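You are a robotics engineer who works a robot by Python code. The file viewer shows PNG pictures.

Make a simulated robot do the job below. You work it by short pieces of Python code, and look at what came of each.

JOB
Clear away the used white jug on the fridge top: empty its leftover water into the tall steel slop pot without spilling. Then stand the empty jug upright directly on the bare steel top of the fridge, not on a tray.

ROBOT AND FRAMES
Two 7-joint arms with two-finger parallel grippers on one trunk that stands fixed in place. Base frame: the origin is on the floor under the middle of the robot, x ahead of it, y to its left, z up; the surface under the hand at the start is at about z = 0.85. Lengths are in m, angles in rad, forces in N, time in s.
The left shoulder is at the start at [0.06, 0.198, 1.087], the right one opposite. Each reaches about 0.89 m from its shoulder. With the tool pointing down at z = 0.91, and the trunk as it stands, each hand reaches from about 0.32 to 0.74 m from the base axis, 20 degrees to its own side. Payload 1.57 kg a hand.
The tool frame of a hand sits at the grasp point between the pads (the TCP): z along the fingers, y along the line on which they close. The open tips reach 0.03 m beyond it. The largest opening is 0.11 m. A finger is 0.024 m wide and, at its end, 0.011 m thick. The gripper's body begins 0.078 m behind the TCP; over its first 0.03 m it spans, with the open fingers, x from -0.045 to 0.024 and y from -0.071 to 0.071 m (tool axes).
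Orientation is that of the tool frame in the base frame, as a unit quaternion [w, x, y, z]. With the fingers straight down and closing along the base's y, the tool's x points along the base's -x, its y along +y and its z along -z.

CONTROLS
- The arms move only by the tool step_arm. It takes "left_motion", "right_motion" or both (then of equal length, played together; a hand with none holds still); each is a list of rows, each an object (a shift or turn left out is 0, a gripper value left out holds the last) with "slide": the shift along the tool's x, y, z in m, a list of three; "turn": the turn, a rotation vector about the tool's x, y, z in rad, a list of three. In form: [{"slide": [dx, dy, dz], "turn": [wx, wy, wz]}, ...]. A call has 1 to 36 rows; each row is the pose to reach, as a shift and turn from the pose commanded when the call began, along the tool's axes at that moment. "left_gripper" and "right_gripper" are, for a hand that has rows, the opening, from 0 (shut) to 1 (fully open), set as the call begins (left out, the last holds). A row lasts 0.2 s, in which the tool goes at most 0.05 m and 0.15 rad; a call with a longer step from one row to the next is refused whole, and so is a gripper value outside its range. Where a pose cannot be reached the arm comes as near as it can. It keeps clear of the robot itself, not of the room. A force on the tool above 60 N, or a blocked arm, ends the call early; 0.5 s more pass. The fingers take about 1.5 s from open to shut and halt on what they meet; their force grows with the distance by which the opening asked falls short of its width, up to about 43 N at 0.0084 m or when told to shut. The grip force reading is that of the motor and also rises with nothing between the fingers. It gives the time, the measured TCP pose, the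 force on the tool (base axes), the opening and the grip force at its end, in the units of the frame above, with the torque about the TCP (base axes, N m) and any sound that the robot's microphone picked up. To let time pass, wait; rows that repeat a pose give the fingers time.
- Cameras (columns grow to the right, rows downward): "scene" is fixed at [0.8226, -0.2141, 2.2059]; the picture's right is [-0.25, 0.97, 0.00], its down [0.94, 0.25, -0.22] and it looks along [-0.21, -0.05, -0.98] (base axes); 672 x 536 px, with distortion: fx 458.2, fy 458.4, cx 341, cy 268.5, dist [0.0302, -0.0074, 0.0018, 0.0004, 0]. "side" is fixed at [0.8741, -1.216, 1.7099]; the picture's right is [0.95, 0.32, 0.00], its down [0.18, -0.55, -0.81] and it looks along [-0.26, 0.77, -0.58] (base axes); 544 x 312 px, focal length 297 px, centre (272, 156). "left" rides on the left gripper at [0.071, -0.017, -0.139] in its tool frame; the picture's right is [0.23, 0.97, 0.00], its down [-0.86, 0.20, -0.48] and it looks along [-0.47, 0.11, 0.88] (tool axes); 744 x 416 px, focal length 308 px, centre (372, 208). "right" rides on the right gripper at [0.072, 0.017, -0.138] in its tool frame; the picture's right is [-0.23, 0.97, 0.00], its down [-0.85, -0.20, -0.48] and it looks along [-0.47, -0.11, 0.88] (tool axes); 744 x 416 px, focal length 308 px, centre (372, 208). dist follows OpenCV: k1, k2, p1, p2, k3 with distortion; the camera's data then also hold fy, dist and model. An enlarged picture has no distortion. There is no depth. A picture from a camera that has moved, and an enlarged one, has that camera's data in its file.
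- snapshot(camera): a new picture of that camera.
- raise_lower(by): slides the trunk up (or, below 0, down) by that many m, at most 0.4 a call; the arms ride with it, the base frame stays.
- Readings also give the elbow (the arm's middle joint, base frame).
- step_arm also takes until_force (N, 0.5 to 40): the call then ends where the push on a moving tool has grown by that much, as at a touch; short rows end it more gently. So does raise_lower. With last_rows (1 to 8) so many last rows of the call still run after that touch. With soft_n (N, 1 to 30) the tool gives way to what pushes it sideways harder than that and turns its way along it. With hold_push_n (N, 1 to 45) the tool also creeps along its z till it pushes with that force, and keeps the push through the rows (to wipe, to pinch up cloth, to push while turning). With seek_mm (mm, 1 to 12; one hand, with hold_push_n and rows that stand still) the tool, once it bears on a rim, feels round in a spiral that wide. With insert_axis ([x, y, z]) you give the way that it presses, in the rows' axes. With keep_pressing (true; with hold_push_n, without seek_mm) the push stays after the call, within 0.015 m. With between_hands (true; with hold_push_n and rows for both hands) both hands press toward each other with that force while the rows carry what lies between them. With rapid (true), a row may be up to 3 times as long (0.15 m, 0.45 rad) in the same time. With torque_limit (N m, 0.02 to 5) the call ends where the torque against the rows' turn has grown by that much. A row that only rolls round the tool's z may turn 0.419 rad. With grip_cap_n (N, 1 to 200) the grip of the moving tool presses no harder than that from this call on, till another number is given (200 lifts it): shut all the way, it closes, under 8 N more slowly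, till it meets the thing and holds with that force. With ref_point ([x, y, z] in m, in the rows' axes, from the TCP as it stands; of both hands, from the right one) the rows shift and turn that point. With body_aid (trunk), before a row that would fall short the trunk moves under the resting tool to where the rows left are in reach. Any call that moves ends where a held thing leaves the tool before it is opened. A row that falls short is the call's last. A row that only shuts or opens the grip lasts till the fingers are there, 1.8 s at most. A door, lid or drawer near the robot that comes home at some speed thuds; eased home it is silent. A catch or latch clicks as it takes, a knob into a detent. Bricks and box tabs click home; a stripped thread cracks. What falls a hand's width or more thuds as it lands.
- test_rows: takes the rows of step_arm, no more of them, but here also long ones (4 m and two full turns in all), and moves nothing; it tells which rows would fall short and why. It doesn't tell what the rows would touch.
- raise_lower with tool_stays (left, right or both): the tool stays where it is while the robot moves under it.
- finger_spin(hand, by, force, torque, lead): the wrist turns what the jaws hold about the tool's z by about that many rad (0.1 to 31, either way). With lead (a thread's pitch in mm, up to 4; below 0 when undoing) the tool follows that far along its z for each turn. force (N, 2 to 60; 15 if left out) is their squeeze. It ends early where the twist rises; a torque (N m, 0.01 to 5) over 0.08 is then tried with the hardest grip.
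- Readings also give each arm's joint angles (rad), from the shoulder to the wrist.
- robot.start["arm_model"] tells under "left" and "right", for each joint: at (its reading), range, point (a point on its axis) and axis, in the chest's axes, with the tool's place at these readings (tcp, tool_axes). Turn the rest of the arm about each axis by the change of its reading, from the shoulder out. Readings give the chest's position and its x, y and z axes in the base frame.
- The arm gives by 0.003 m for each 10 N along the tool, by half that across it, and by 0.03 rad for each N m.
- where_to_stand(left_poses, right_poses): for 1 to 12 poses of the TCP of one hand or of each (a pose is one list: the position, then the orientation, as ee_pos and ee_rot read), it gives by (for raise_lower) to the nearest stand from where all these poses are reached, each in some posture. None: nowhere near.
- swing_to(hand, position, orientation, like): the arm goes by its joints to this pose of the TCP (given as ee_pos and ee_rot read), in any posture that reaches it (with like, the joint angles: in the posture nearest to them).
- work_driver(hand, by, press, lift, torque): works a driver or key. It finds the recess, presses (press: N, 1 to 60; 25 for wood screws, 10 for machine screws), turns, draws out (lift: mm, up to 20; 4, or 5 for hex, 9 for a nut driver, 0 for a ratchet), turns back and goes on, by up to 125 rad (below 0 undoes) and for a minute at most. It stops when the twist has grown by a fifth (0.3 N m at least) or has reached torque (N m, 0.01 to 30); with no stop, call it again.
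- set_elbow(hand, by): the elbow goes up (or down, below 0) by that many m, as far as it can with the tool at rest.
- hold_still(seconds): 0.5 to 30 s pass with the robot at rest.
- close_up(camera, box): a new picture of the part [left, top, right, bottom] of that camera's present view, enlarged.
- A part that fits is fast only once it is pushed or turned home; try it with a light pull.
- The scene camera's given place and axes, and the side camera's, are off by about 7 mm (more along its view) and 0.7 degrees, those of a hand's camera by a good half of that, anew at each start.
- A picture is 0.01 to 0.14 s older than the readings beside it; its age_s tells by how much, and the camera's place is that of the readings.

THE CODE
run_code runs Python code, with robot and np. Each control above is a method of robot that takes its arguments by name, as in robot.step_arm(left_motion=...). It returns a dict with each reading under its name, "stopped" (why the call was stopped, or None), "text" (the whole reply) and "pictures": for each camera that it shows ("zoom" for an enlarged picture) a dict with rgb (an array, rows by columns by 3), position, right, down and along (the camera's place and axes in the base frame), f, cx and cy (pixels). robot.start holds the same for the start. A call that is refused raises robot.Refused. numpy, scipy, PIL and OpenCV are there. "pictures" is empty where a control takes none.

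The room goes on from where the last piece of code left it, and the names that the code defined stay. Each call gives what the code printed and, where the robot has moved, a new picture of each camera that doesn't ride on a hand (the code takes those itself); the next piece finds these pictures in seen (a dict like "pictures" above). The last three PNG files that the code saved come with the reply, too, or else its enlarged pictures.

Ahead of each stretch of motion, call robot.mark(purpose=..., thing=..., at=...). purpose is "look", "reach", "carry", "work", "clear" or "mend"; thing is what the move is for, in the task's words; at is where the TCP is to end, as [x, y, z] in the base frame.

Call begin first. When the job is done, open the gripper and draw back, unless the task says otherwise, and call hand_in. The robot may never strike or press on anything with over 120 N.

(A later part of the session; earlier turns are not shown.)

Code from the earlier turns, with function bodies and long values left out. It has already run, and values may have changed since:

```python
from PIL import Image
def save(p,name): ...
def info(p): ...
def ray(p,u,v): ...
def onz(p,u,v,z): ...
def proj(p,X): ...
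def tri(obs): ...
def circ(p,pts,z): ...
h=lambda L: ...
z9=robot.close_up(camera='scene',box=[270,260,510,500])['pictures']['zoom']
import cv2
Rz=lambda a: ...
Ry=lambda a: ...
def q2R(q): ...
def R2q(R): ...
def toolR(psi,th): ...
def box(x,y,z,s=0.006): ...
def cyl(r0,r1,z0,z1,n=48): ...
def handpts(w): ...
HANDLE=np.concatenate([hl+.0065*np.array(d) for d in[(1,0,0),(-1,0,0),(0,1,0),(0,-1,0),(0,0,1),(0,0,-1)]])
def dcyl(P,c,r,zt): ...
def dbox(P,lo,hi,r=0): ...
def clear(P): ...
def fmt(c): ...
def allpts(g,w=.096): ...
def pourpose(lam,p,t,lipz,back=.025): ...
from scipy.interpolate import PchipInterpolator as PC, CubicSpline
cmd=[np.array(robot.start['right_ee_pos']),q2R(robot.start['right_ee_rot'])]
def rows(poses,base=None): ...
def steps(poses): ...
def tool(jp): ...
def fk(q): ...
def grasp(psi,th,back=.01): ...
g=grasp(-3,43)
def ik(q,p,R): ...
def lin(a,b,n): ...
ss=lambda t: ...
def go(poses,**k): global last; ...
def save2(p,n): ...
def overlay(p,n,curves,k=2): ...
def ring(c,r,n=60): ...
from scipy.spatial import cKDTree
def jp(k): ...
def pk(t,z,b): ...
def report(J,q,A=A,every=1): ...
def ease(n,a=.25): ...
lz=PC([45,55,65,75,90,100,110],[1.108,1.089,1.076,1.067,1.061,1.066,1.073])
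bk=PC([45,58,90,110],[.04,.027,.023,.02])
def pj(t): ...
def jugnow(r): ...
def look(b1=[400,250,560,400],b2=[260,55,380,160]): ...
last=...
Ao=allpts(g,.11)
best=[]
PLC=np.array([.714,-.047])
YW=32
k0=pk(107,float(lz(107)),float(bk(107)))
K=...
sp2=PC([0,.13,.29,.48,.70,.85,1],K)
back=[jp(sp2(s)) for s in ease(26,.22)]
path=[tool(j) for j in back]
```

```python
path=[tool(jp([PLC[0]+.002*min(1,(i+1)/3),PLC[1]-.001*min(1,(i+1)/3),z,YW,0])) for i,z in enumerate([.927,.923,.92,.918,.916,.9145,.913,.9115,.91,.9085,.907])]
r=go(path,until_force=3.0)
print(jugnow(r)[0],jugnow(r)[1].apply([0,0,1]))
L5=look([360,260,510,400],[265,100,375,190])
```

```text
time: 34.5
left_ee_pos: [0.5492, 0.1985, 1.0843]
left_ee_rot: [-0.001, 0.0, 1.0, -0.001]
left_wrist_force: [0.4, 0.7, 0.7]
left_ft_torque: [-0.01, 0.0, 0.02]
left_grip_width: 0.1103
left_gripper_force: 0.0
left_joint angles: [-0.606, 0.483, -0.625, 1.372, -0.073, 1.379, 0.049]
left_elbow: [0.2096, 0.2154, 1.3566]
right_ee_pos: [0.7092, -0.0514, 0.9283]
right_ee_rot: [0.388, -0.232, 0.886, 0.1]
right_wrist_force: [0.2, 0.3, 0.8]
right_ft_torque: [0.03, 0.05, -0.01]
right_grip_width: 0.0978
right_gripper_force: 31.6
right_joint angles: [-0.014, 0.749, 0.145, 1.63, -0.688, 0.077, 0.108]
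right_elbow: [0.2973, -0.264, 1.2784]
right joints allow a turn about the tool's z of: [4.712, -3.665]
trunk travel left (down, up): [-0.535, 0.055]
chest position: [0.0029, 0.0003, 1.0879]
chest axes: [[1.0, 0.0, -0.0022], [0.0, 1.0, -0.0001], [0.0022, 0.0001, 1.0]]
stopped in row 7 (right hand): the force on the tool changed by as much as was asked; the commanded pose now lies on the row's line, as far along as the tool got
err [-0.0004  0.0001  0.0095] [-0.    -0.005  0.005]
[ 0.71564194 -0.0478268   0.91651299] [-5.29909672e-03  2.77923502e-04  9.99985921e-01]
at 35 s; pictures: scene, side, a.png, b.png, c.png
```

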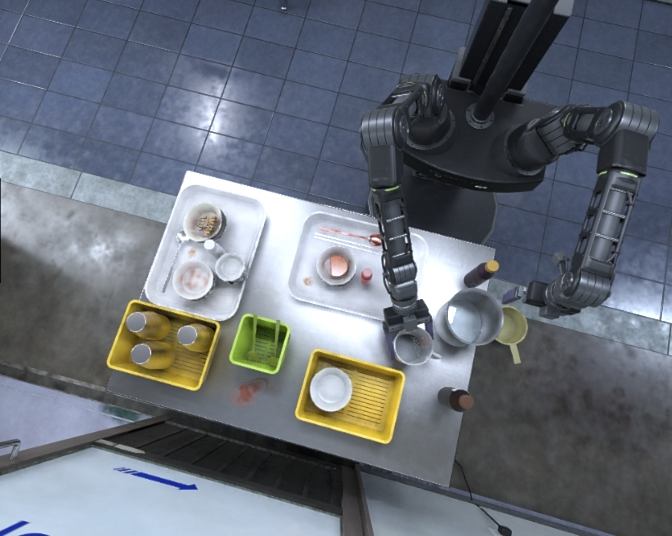

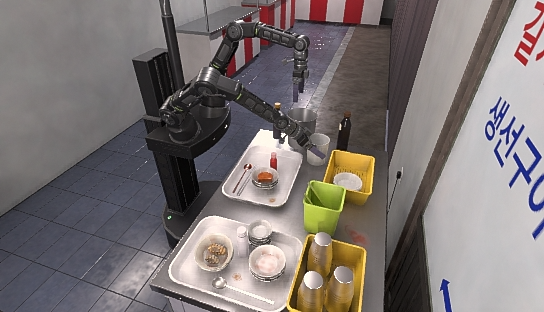

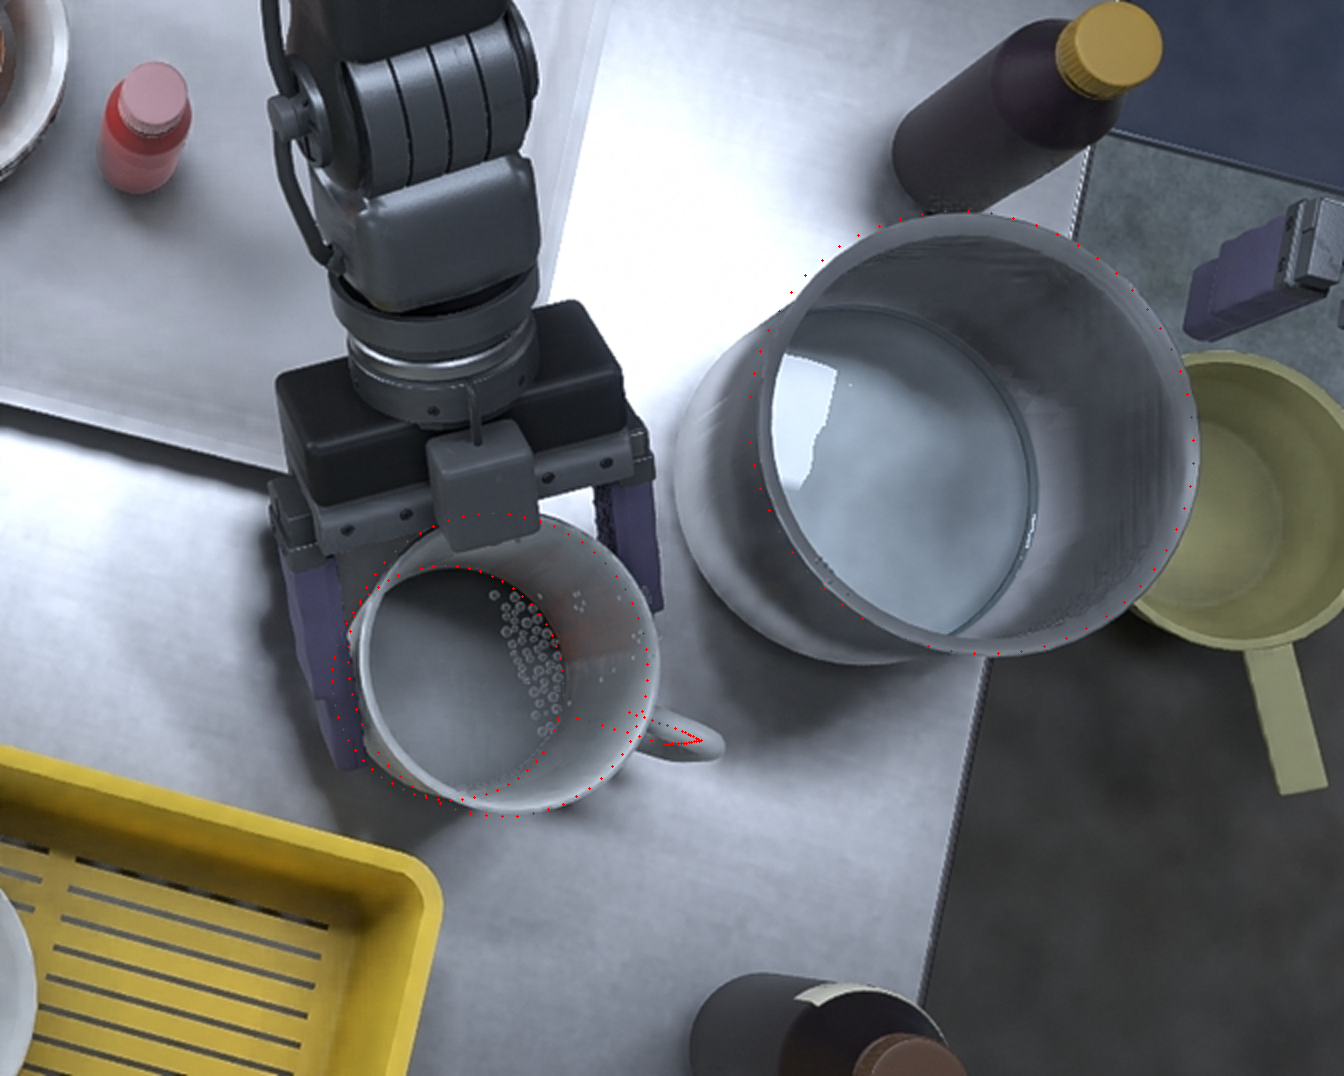

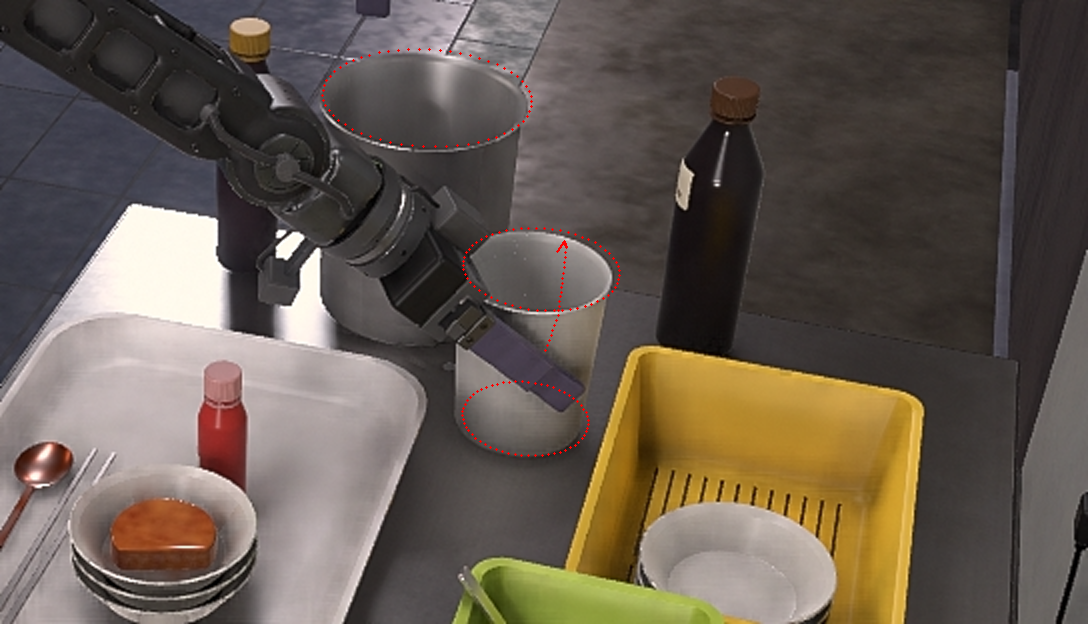

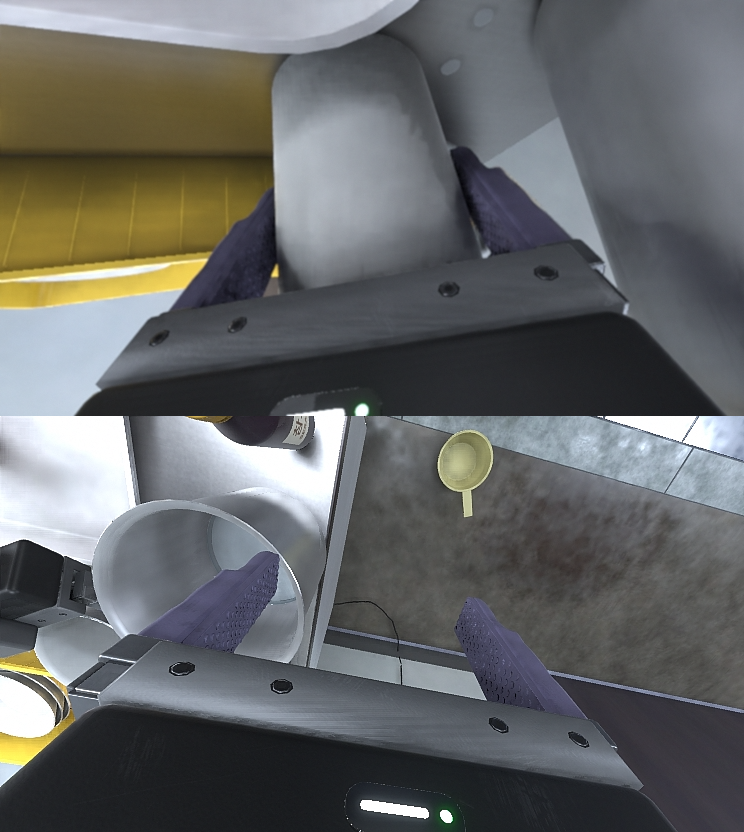

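```python
jc,jR=jugnow(last)
p0,R0=cmd[0].copy(),cmd[1]
a=Rz(YW-3).apply([1,0,0]);l=Rz(YW-3).apply([0,1,0])
pm=p0-.085*a+[0,0,.055];p1=p0-.13*a-.008*l+[0,0,.14]
ret=[((1-s)**2*p0+2*s*(1-s)*pm+s*s*p1,R0) for s in ease(11,.4)]
T=cKDTree(jR.apply(np.concatenate([cyl(.0437,.0515,-.065,.059,200),HANDLE]))+jc)
ok=True
for p,R in ret:
    H=R.apply(handpts(.11))+p;d=T.query(H)[0].min();cl=clear(H);print(round(d,4),fmt(cl));ok&=d>.004 and min(cl.values())>.012
t=robot.test_rows(right_motion=rows(ret))['text'];print(t)
if ok and 'every row' in t:
    robot.mark(purpose='clear',thing='white jug',at=p1.tolist())
    r=go([tuple(cmd)],right_gripper=1.0)
    if r['right_grip_width']>.108:
        r=go(ret)
        f1=robot.close_up(camera='scene',box=[360,270,490,390])['pictures']['zoom'];f2=robot.close_up(camera='side',box=[265,100,375,190])['pictures']['zoom']
        f3=robot.snapshot(camera='right')['pictures']['right']
        save2(f1,'a.png');save2(f2,'b.png');save2(f3,'c.png')
```

```text
0.0058 pot 22 chil 52 bask 16
0.006 pot 23 chil 50 bask 22
0.0062 pot 23 chil 48 bask 35
0.0087 pot 24 chil 47 bask 56
0.0171 pot 29 chil 50
0.033 pot 33
0.0568 pot 41
0.0791 pot 50
0.0945 
0.1015 
0.1026 
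every row is in reach
time: 35.3
left_ee_pos: [0.5492, 0.1984, 1.0843]
left_ee_rot: [-0.001, 0.0, 1.0, -0.001]
left_wrist_force: [1.0, 0.2, 0.1]
left_mean force: [0.02, 0.16, -0.1]
left_ft_torque: [0.05, 0.0, -0.03]
left_grip_width: 0.1103
left_gripper_force: 0.0
left_joint angles: [-0.606, 0.483, -0.625, 1.372, -0.075, 1.379, 0.049]
left_elbow: [0.2096, 0.2154, 1.3566]
right_ee_pos: [0.7096, -0.0515, 0.9283]
right_ee_rot: [0.387, -0.232, 0.887, 0.1]
right_wrist_force: [-0.1, 0.2, 0.0]
right_mean force: [-0.05, -0.04, 0.06]
right_ft_torque: [0.05, 0.0, -0.03]
right_grip_width: 0.1101
right_gripper_force: 0.1
right_joint angles: [-0.01, 0.75, 0.148, 1.627, -0.688, 0.08, 0.105]
right_elbow: [0.2944, -0.2627, 1.2783]
right joints allow a turn about the tool's z of: [4.712, -3.665]
trunk travel left (down, up): [-0.535, 0.055]
chest position: [0.0029, 0.0003, 1.088]
chest axes: [[1.0, 0.0, -0.0022], [0.0, 1.0, 0.0], [0.0022, 0.0, 1.0]]
err [ 0.0004 -0.0001  0.    ] [-0.001  0.003 -0.   ]
time: 37.9
left_ee_pos: [0.5492, 0.1981, 1.0843]
left_ee_rot: [-0.001, 0.001, 1.0, -0.001]
left_wrist_force: [-0.6, 0.5, 0.2]
left_ft_torque: [-0.02, -0.01, -0.03]
left_grip_width: 0.1103
left_gripper_force: 0.1
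left_joint angles: [-0.604, 0.487, -0.625, 1.37, -0.073, 1.381, 0.049]
left_elbow: [0.2109, 0.2148, 1.3548]
right_ee_pos: [0.6, -0.1197, 1.0686]
right_ee_rot: [0.387, -0.232, 0.887, 0.1]
right_wrist_force: [0.1, -0.3, -0.4]
right_ft_torque: [-0.01, 0.02, -0.01]
right_grip_width: 0.1101
right_gripper_force: 0.1
right_joint angles: [0.525, 0.204, 0.698, 1.997, -0.36, 0.293, -0.222]
right_elbow: [0.1484, -0.3212, 1.3593]
right joints allow a turn about the tool's z of: [4.538, -3.491]
trunk travel left (down, up): [-0.535, 0.055]
chest position: [0.0024, -0.0, 1.088]
chest axes: [[1.0, 0.0, -0.0017], [0.0, 1.0, 0.0002], [0.0017, -0.0002, 1.0]]
err [0.0006 0.0017 0.0003] [-0.001  0.003 -0.   ]
at 38 s; pictures: scene, side, a.png, b.png, c.png
```

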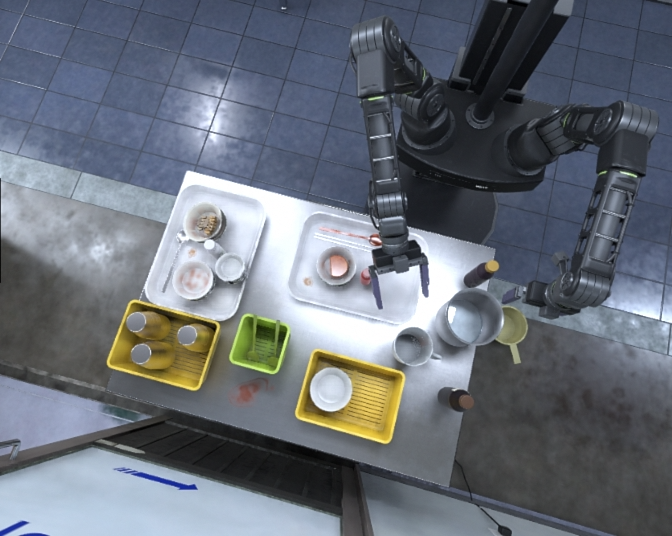

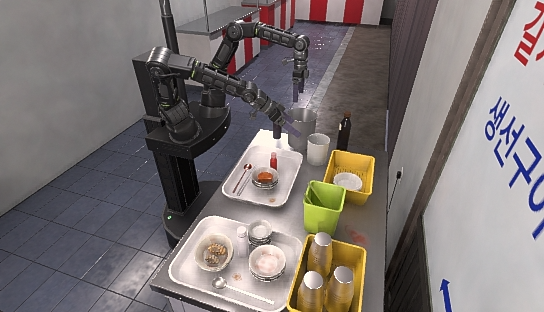

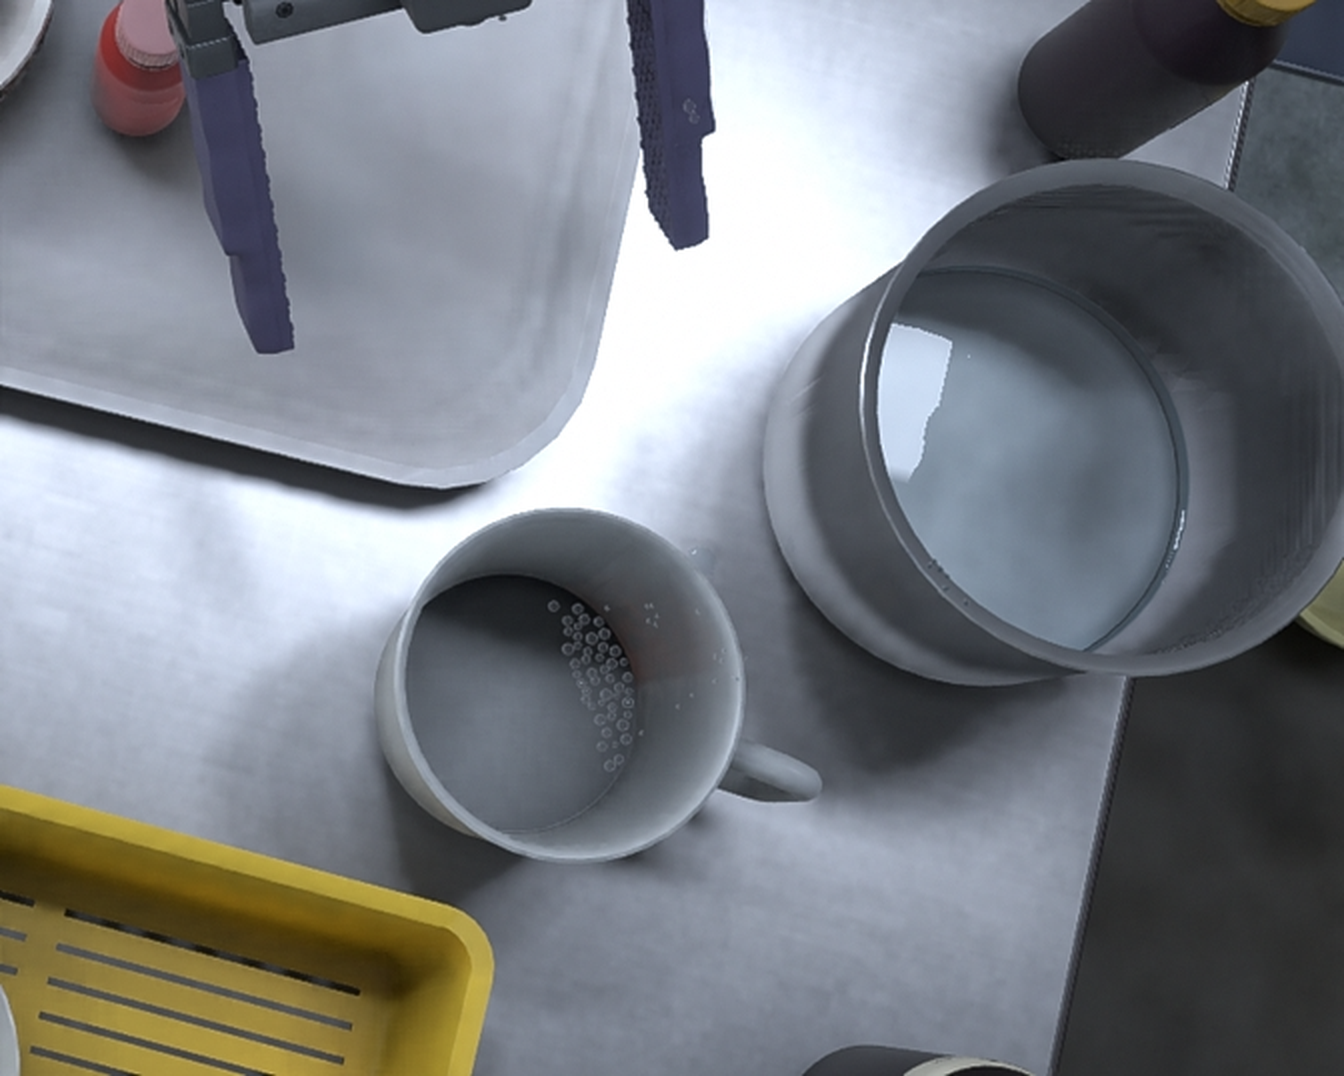

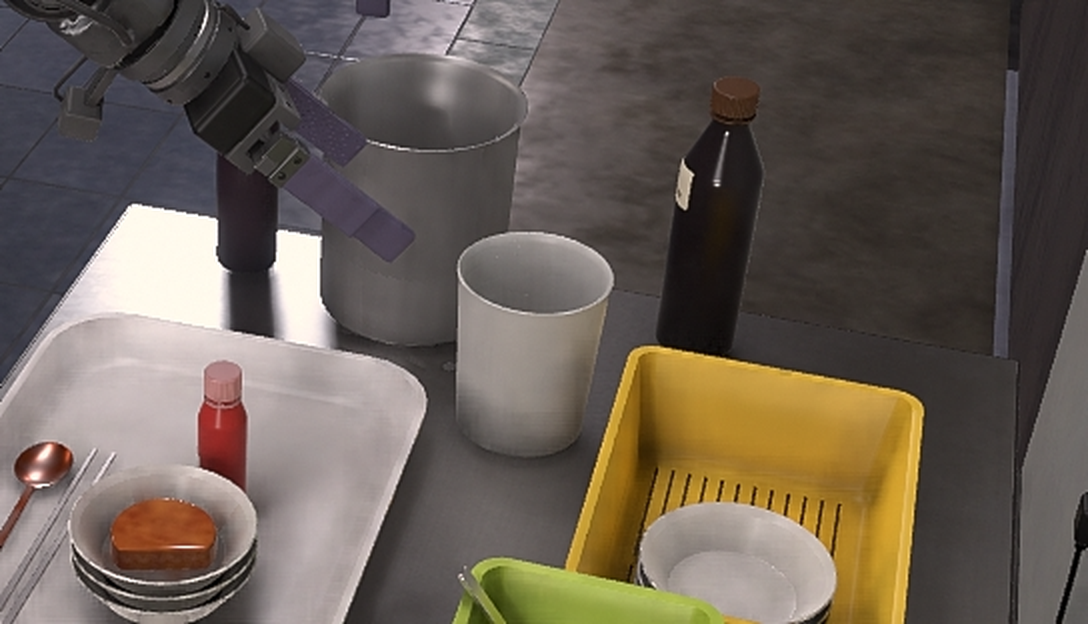

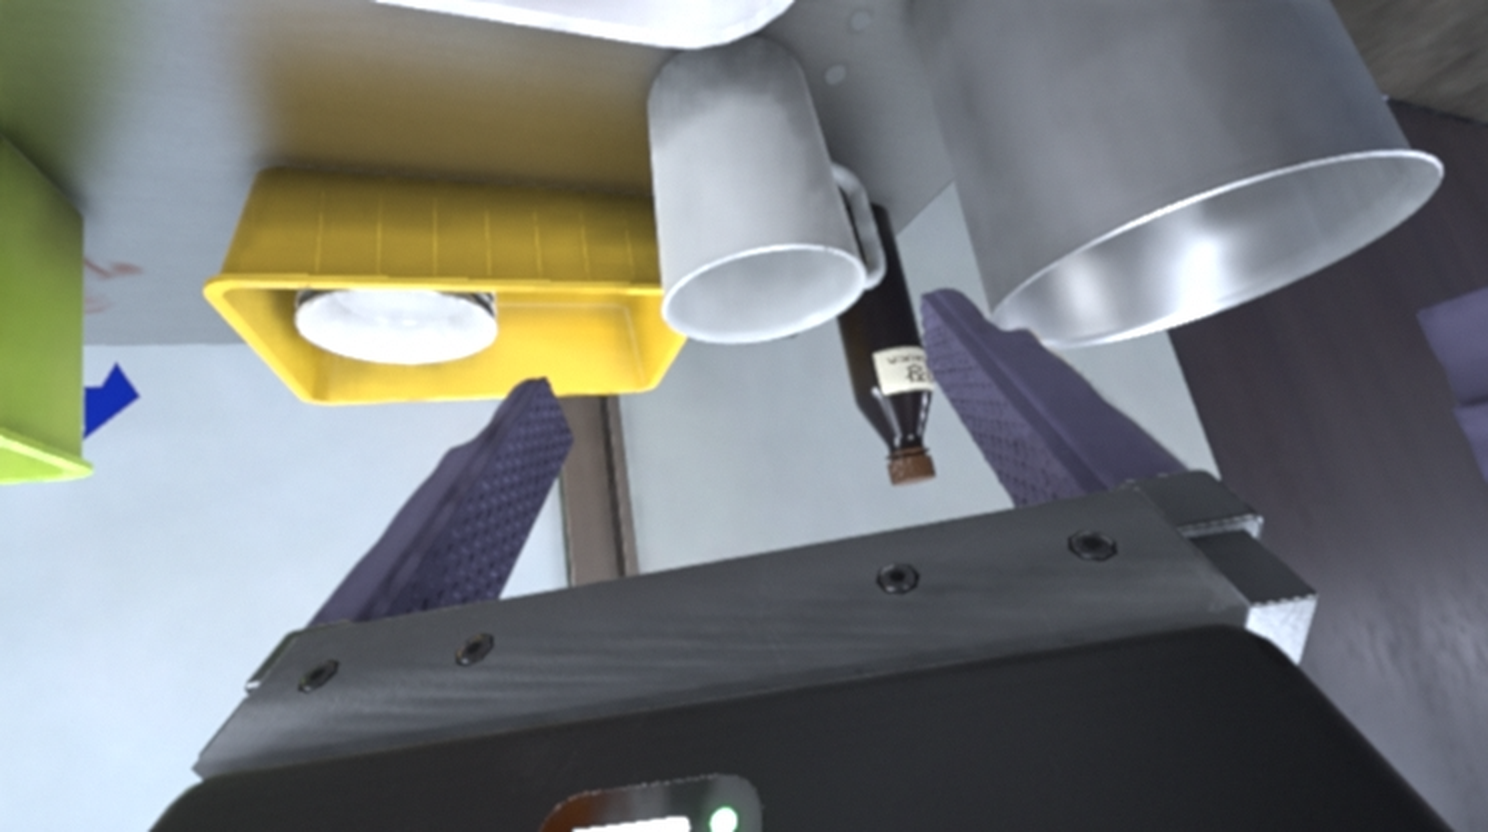

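```python
s0=robot.start['pictures']['scene']['rgb'];s1=robot.snapshot(camera='scene')['pictures']['scene']['rgb']
bl=(s0.astype(float)*.5+s1*.5).astype(np.uint8)[160:500,90:540]
Image.fromarray(cv2.resize(bl,None,fx=2.5,fy=2.5,interpolation=cv2.INTER_CUBIC)).save('a.png')
d=robot.close_up(camera='side',box=[280,135,335,172])['pictures']['zoom'];save2(d,'b.png')
print(onz(f3,412,37,.85).round(3),onz(f3,424,37,.85).round(3),onz(f3,424,10,.85).round(3),onz(f3,437,10,.85).round(3))
```

```text
[0.694 0.003 0.85 ] [0.691 0.017 0.85 ] [ 0.66  -0.001  0.85 ] [0.657 0.013 0.85 ]
at 38 s; pictures: a.png, b.png
```

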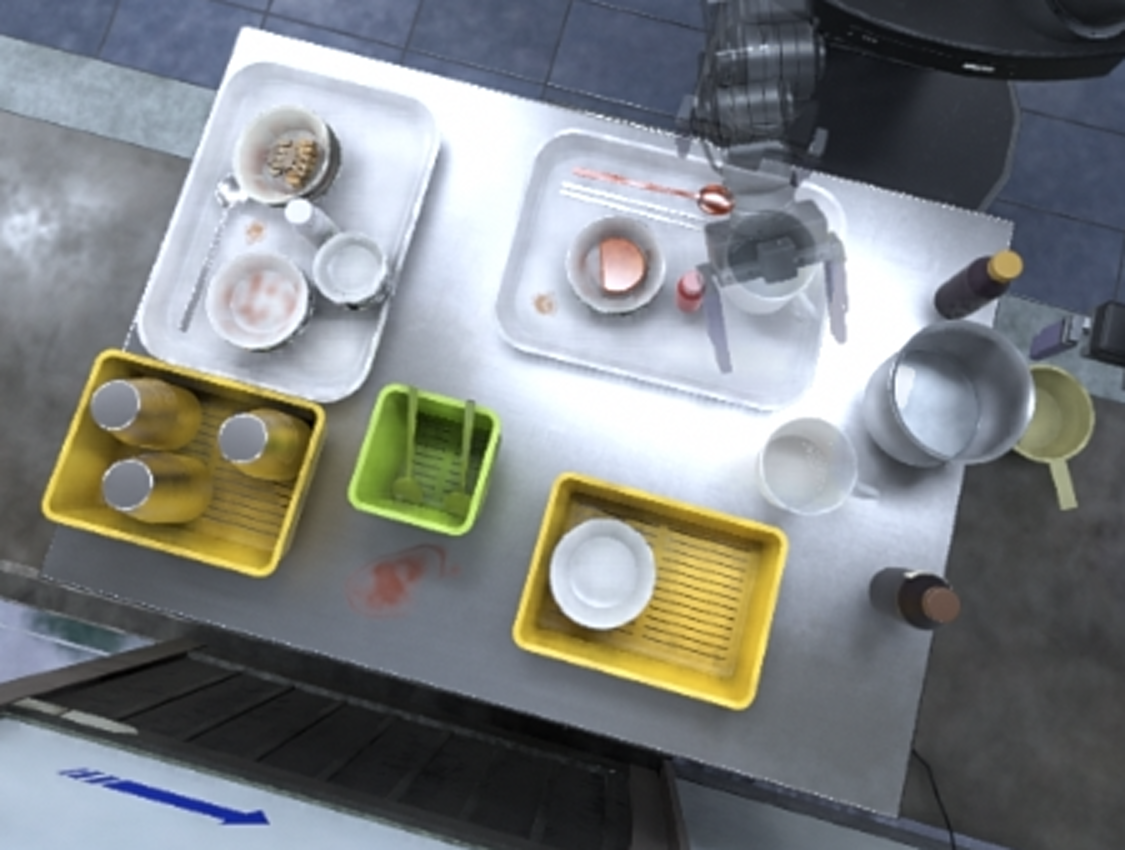

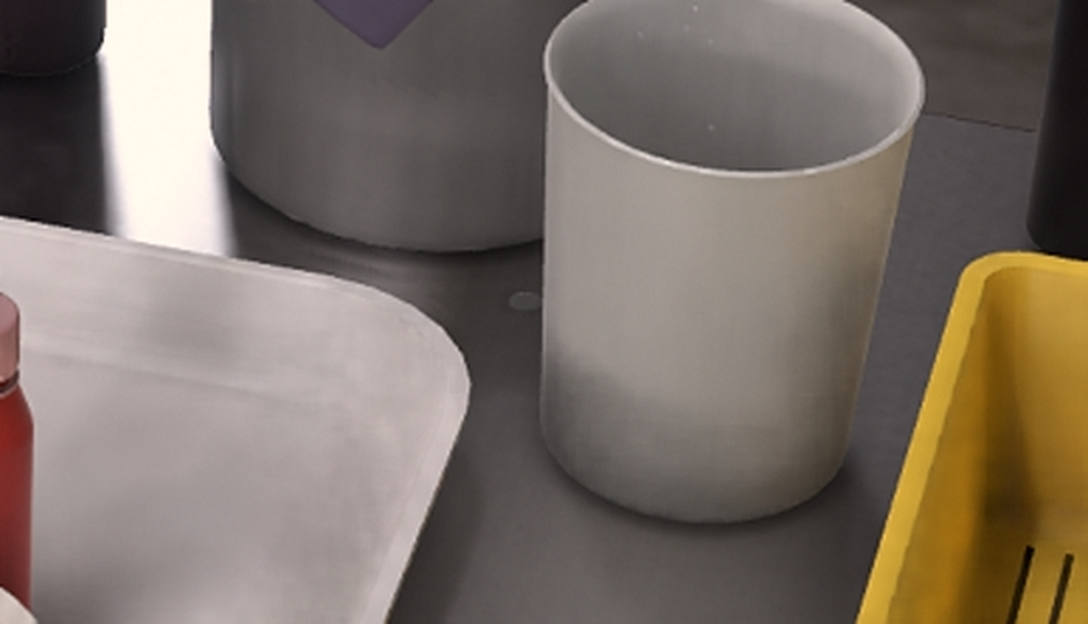

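Request:
hand_in()

```text
Handed in.
```

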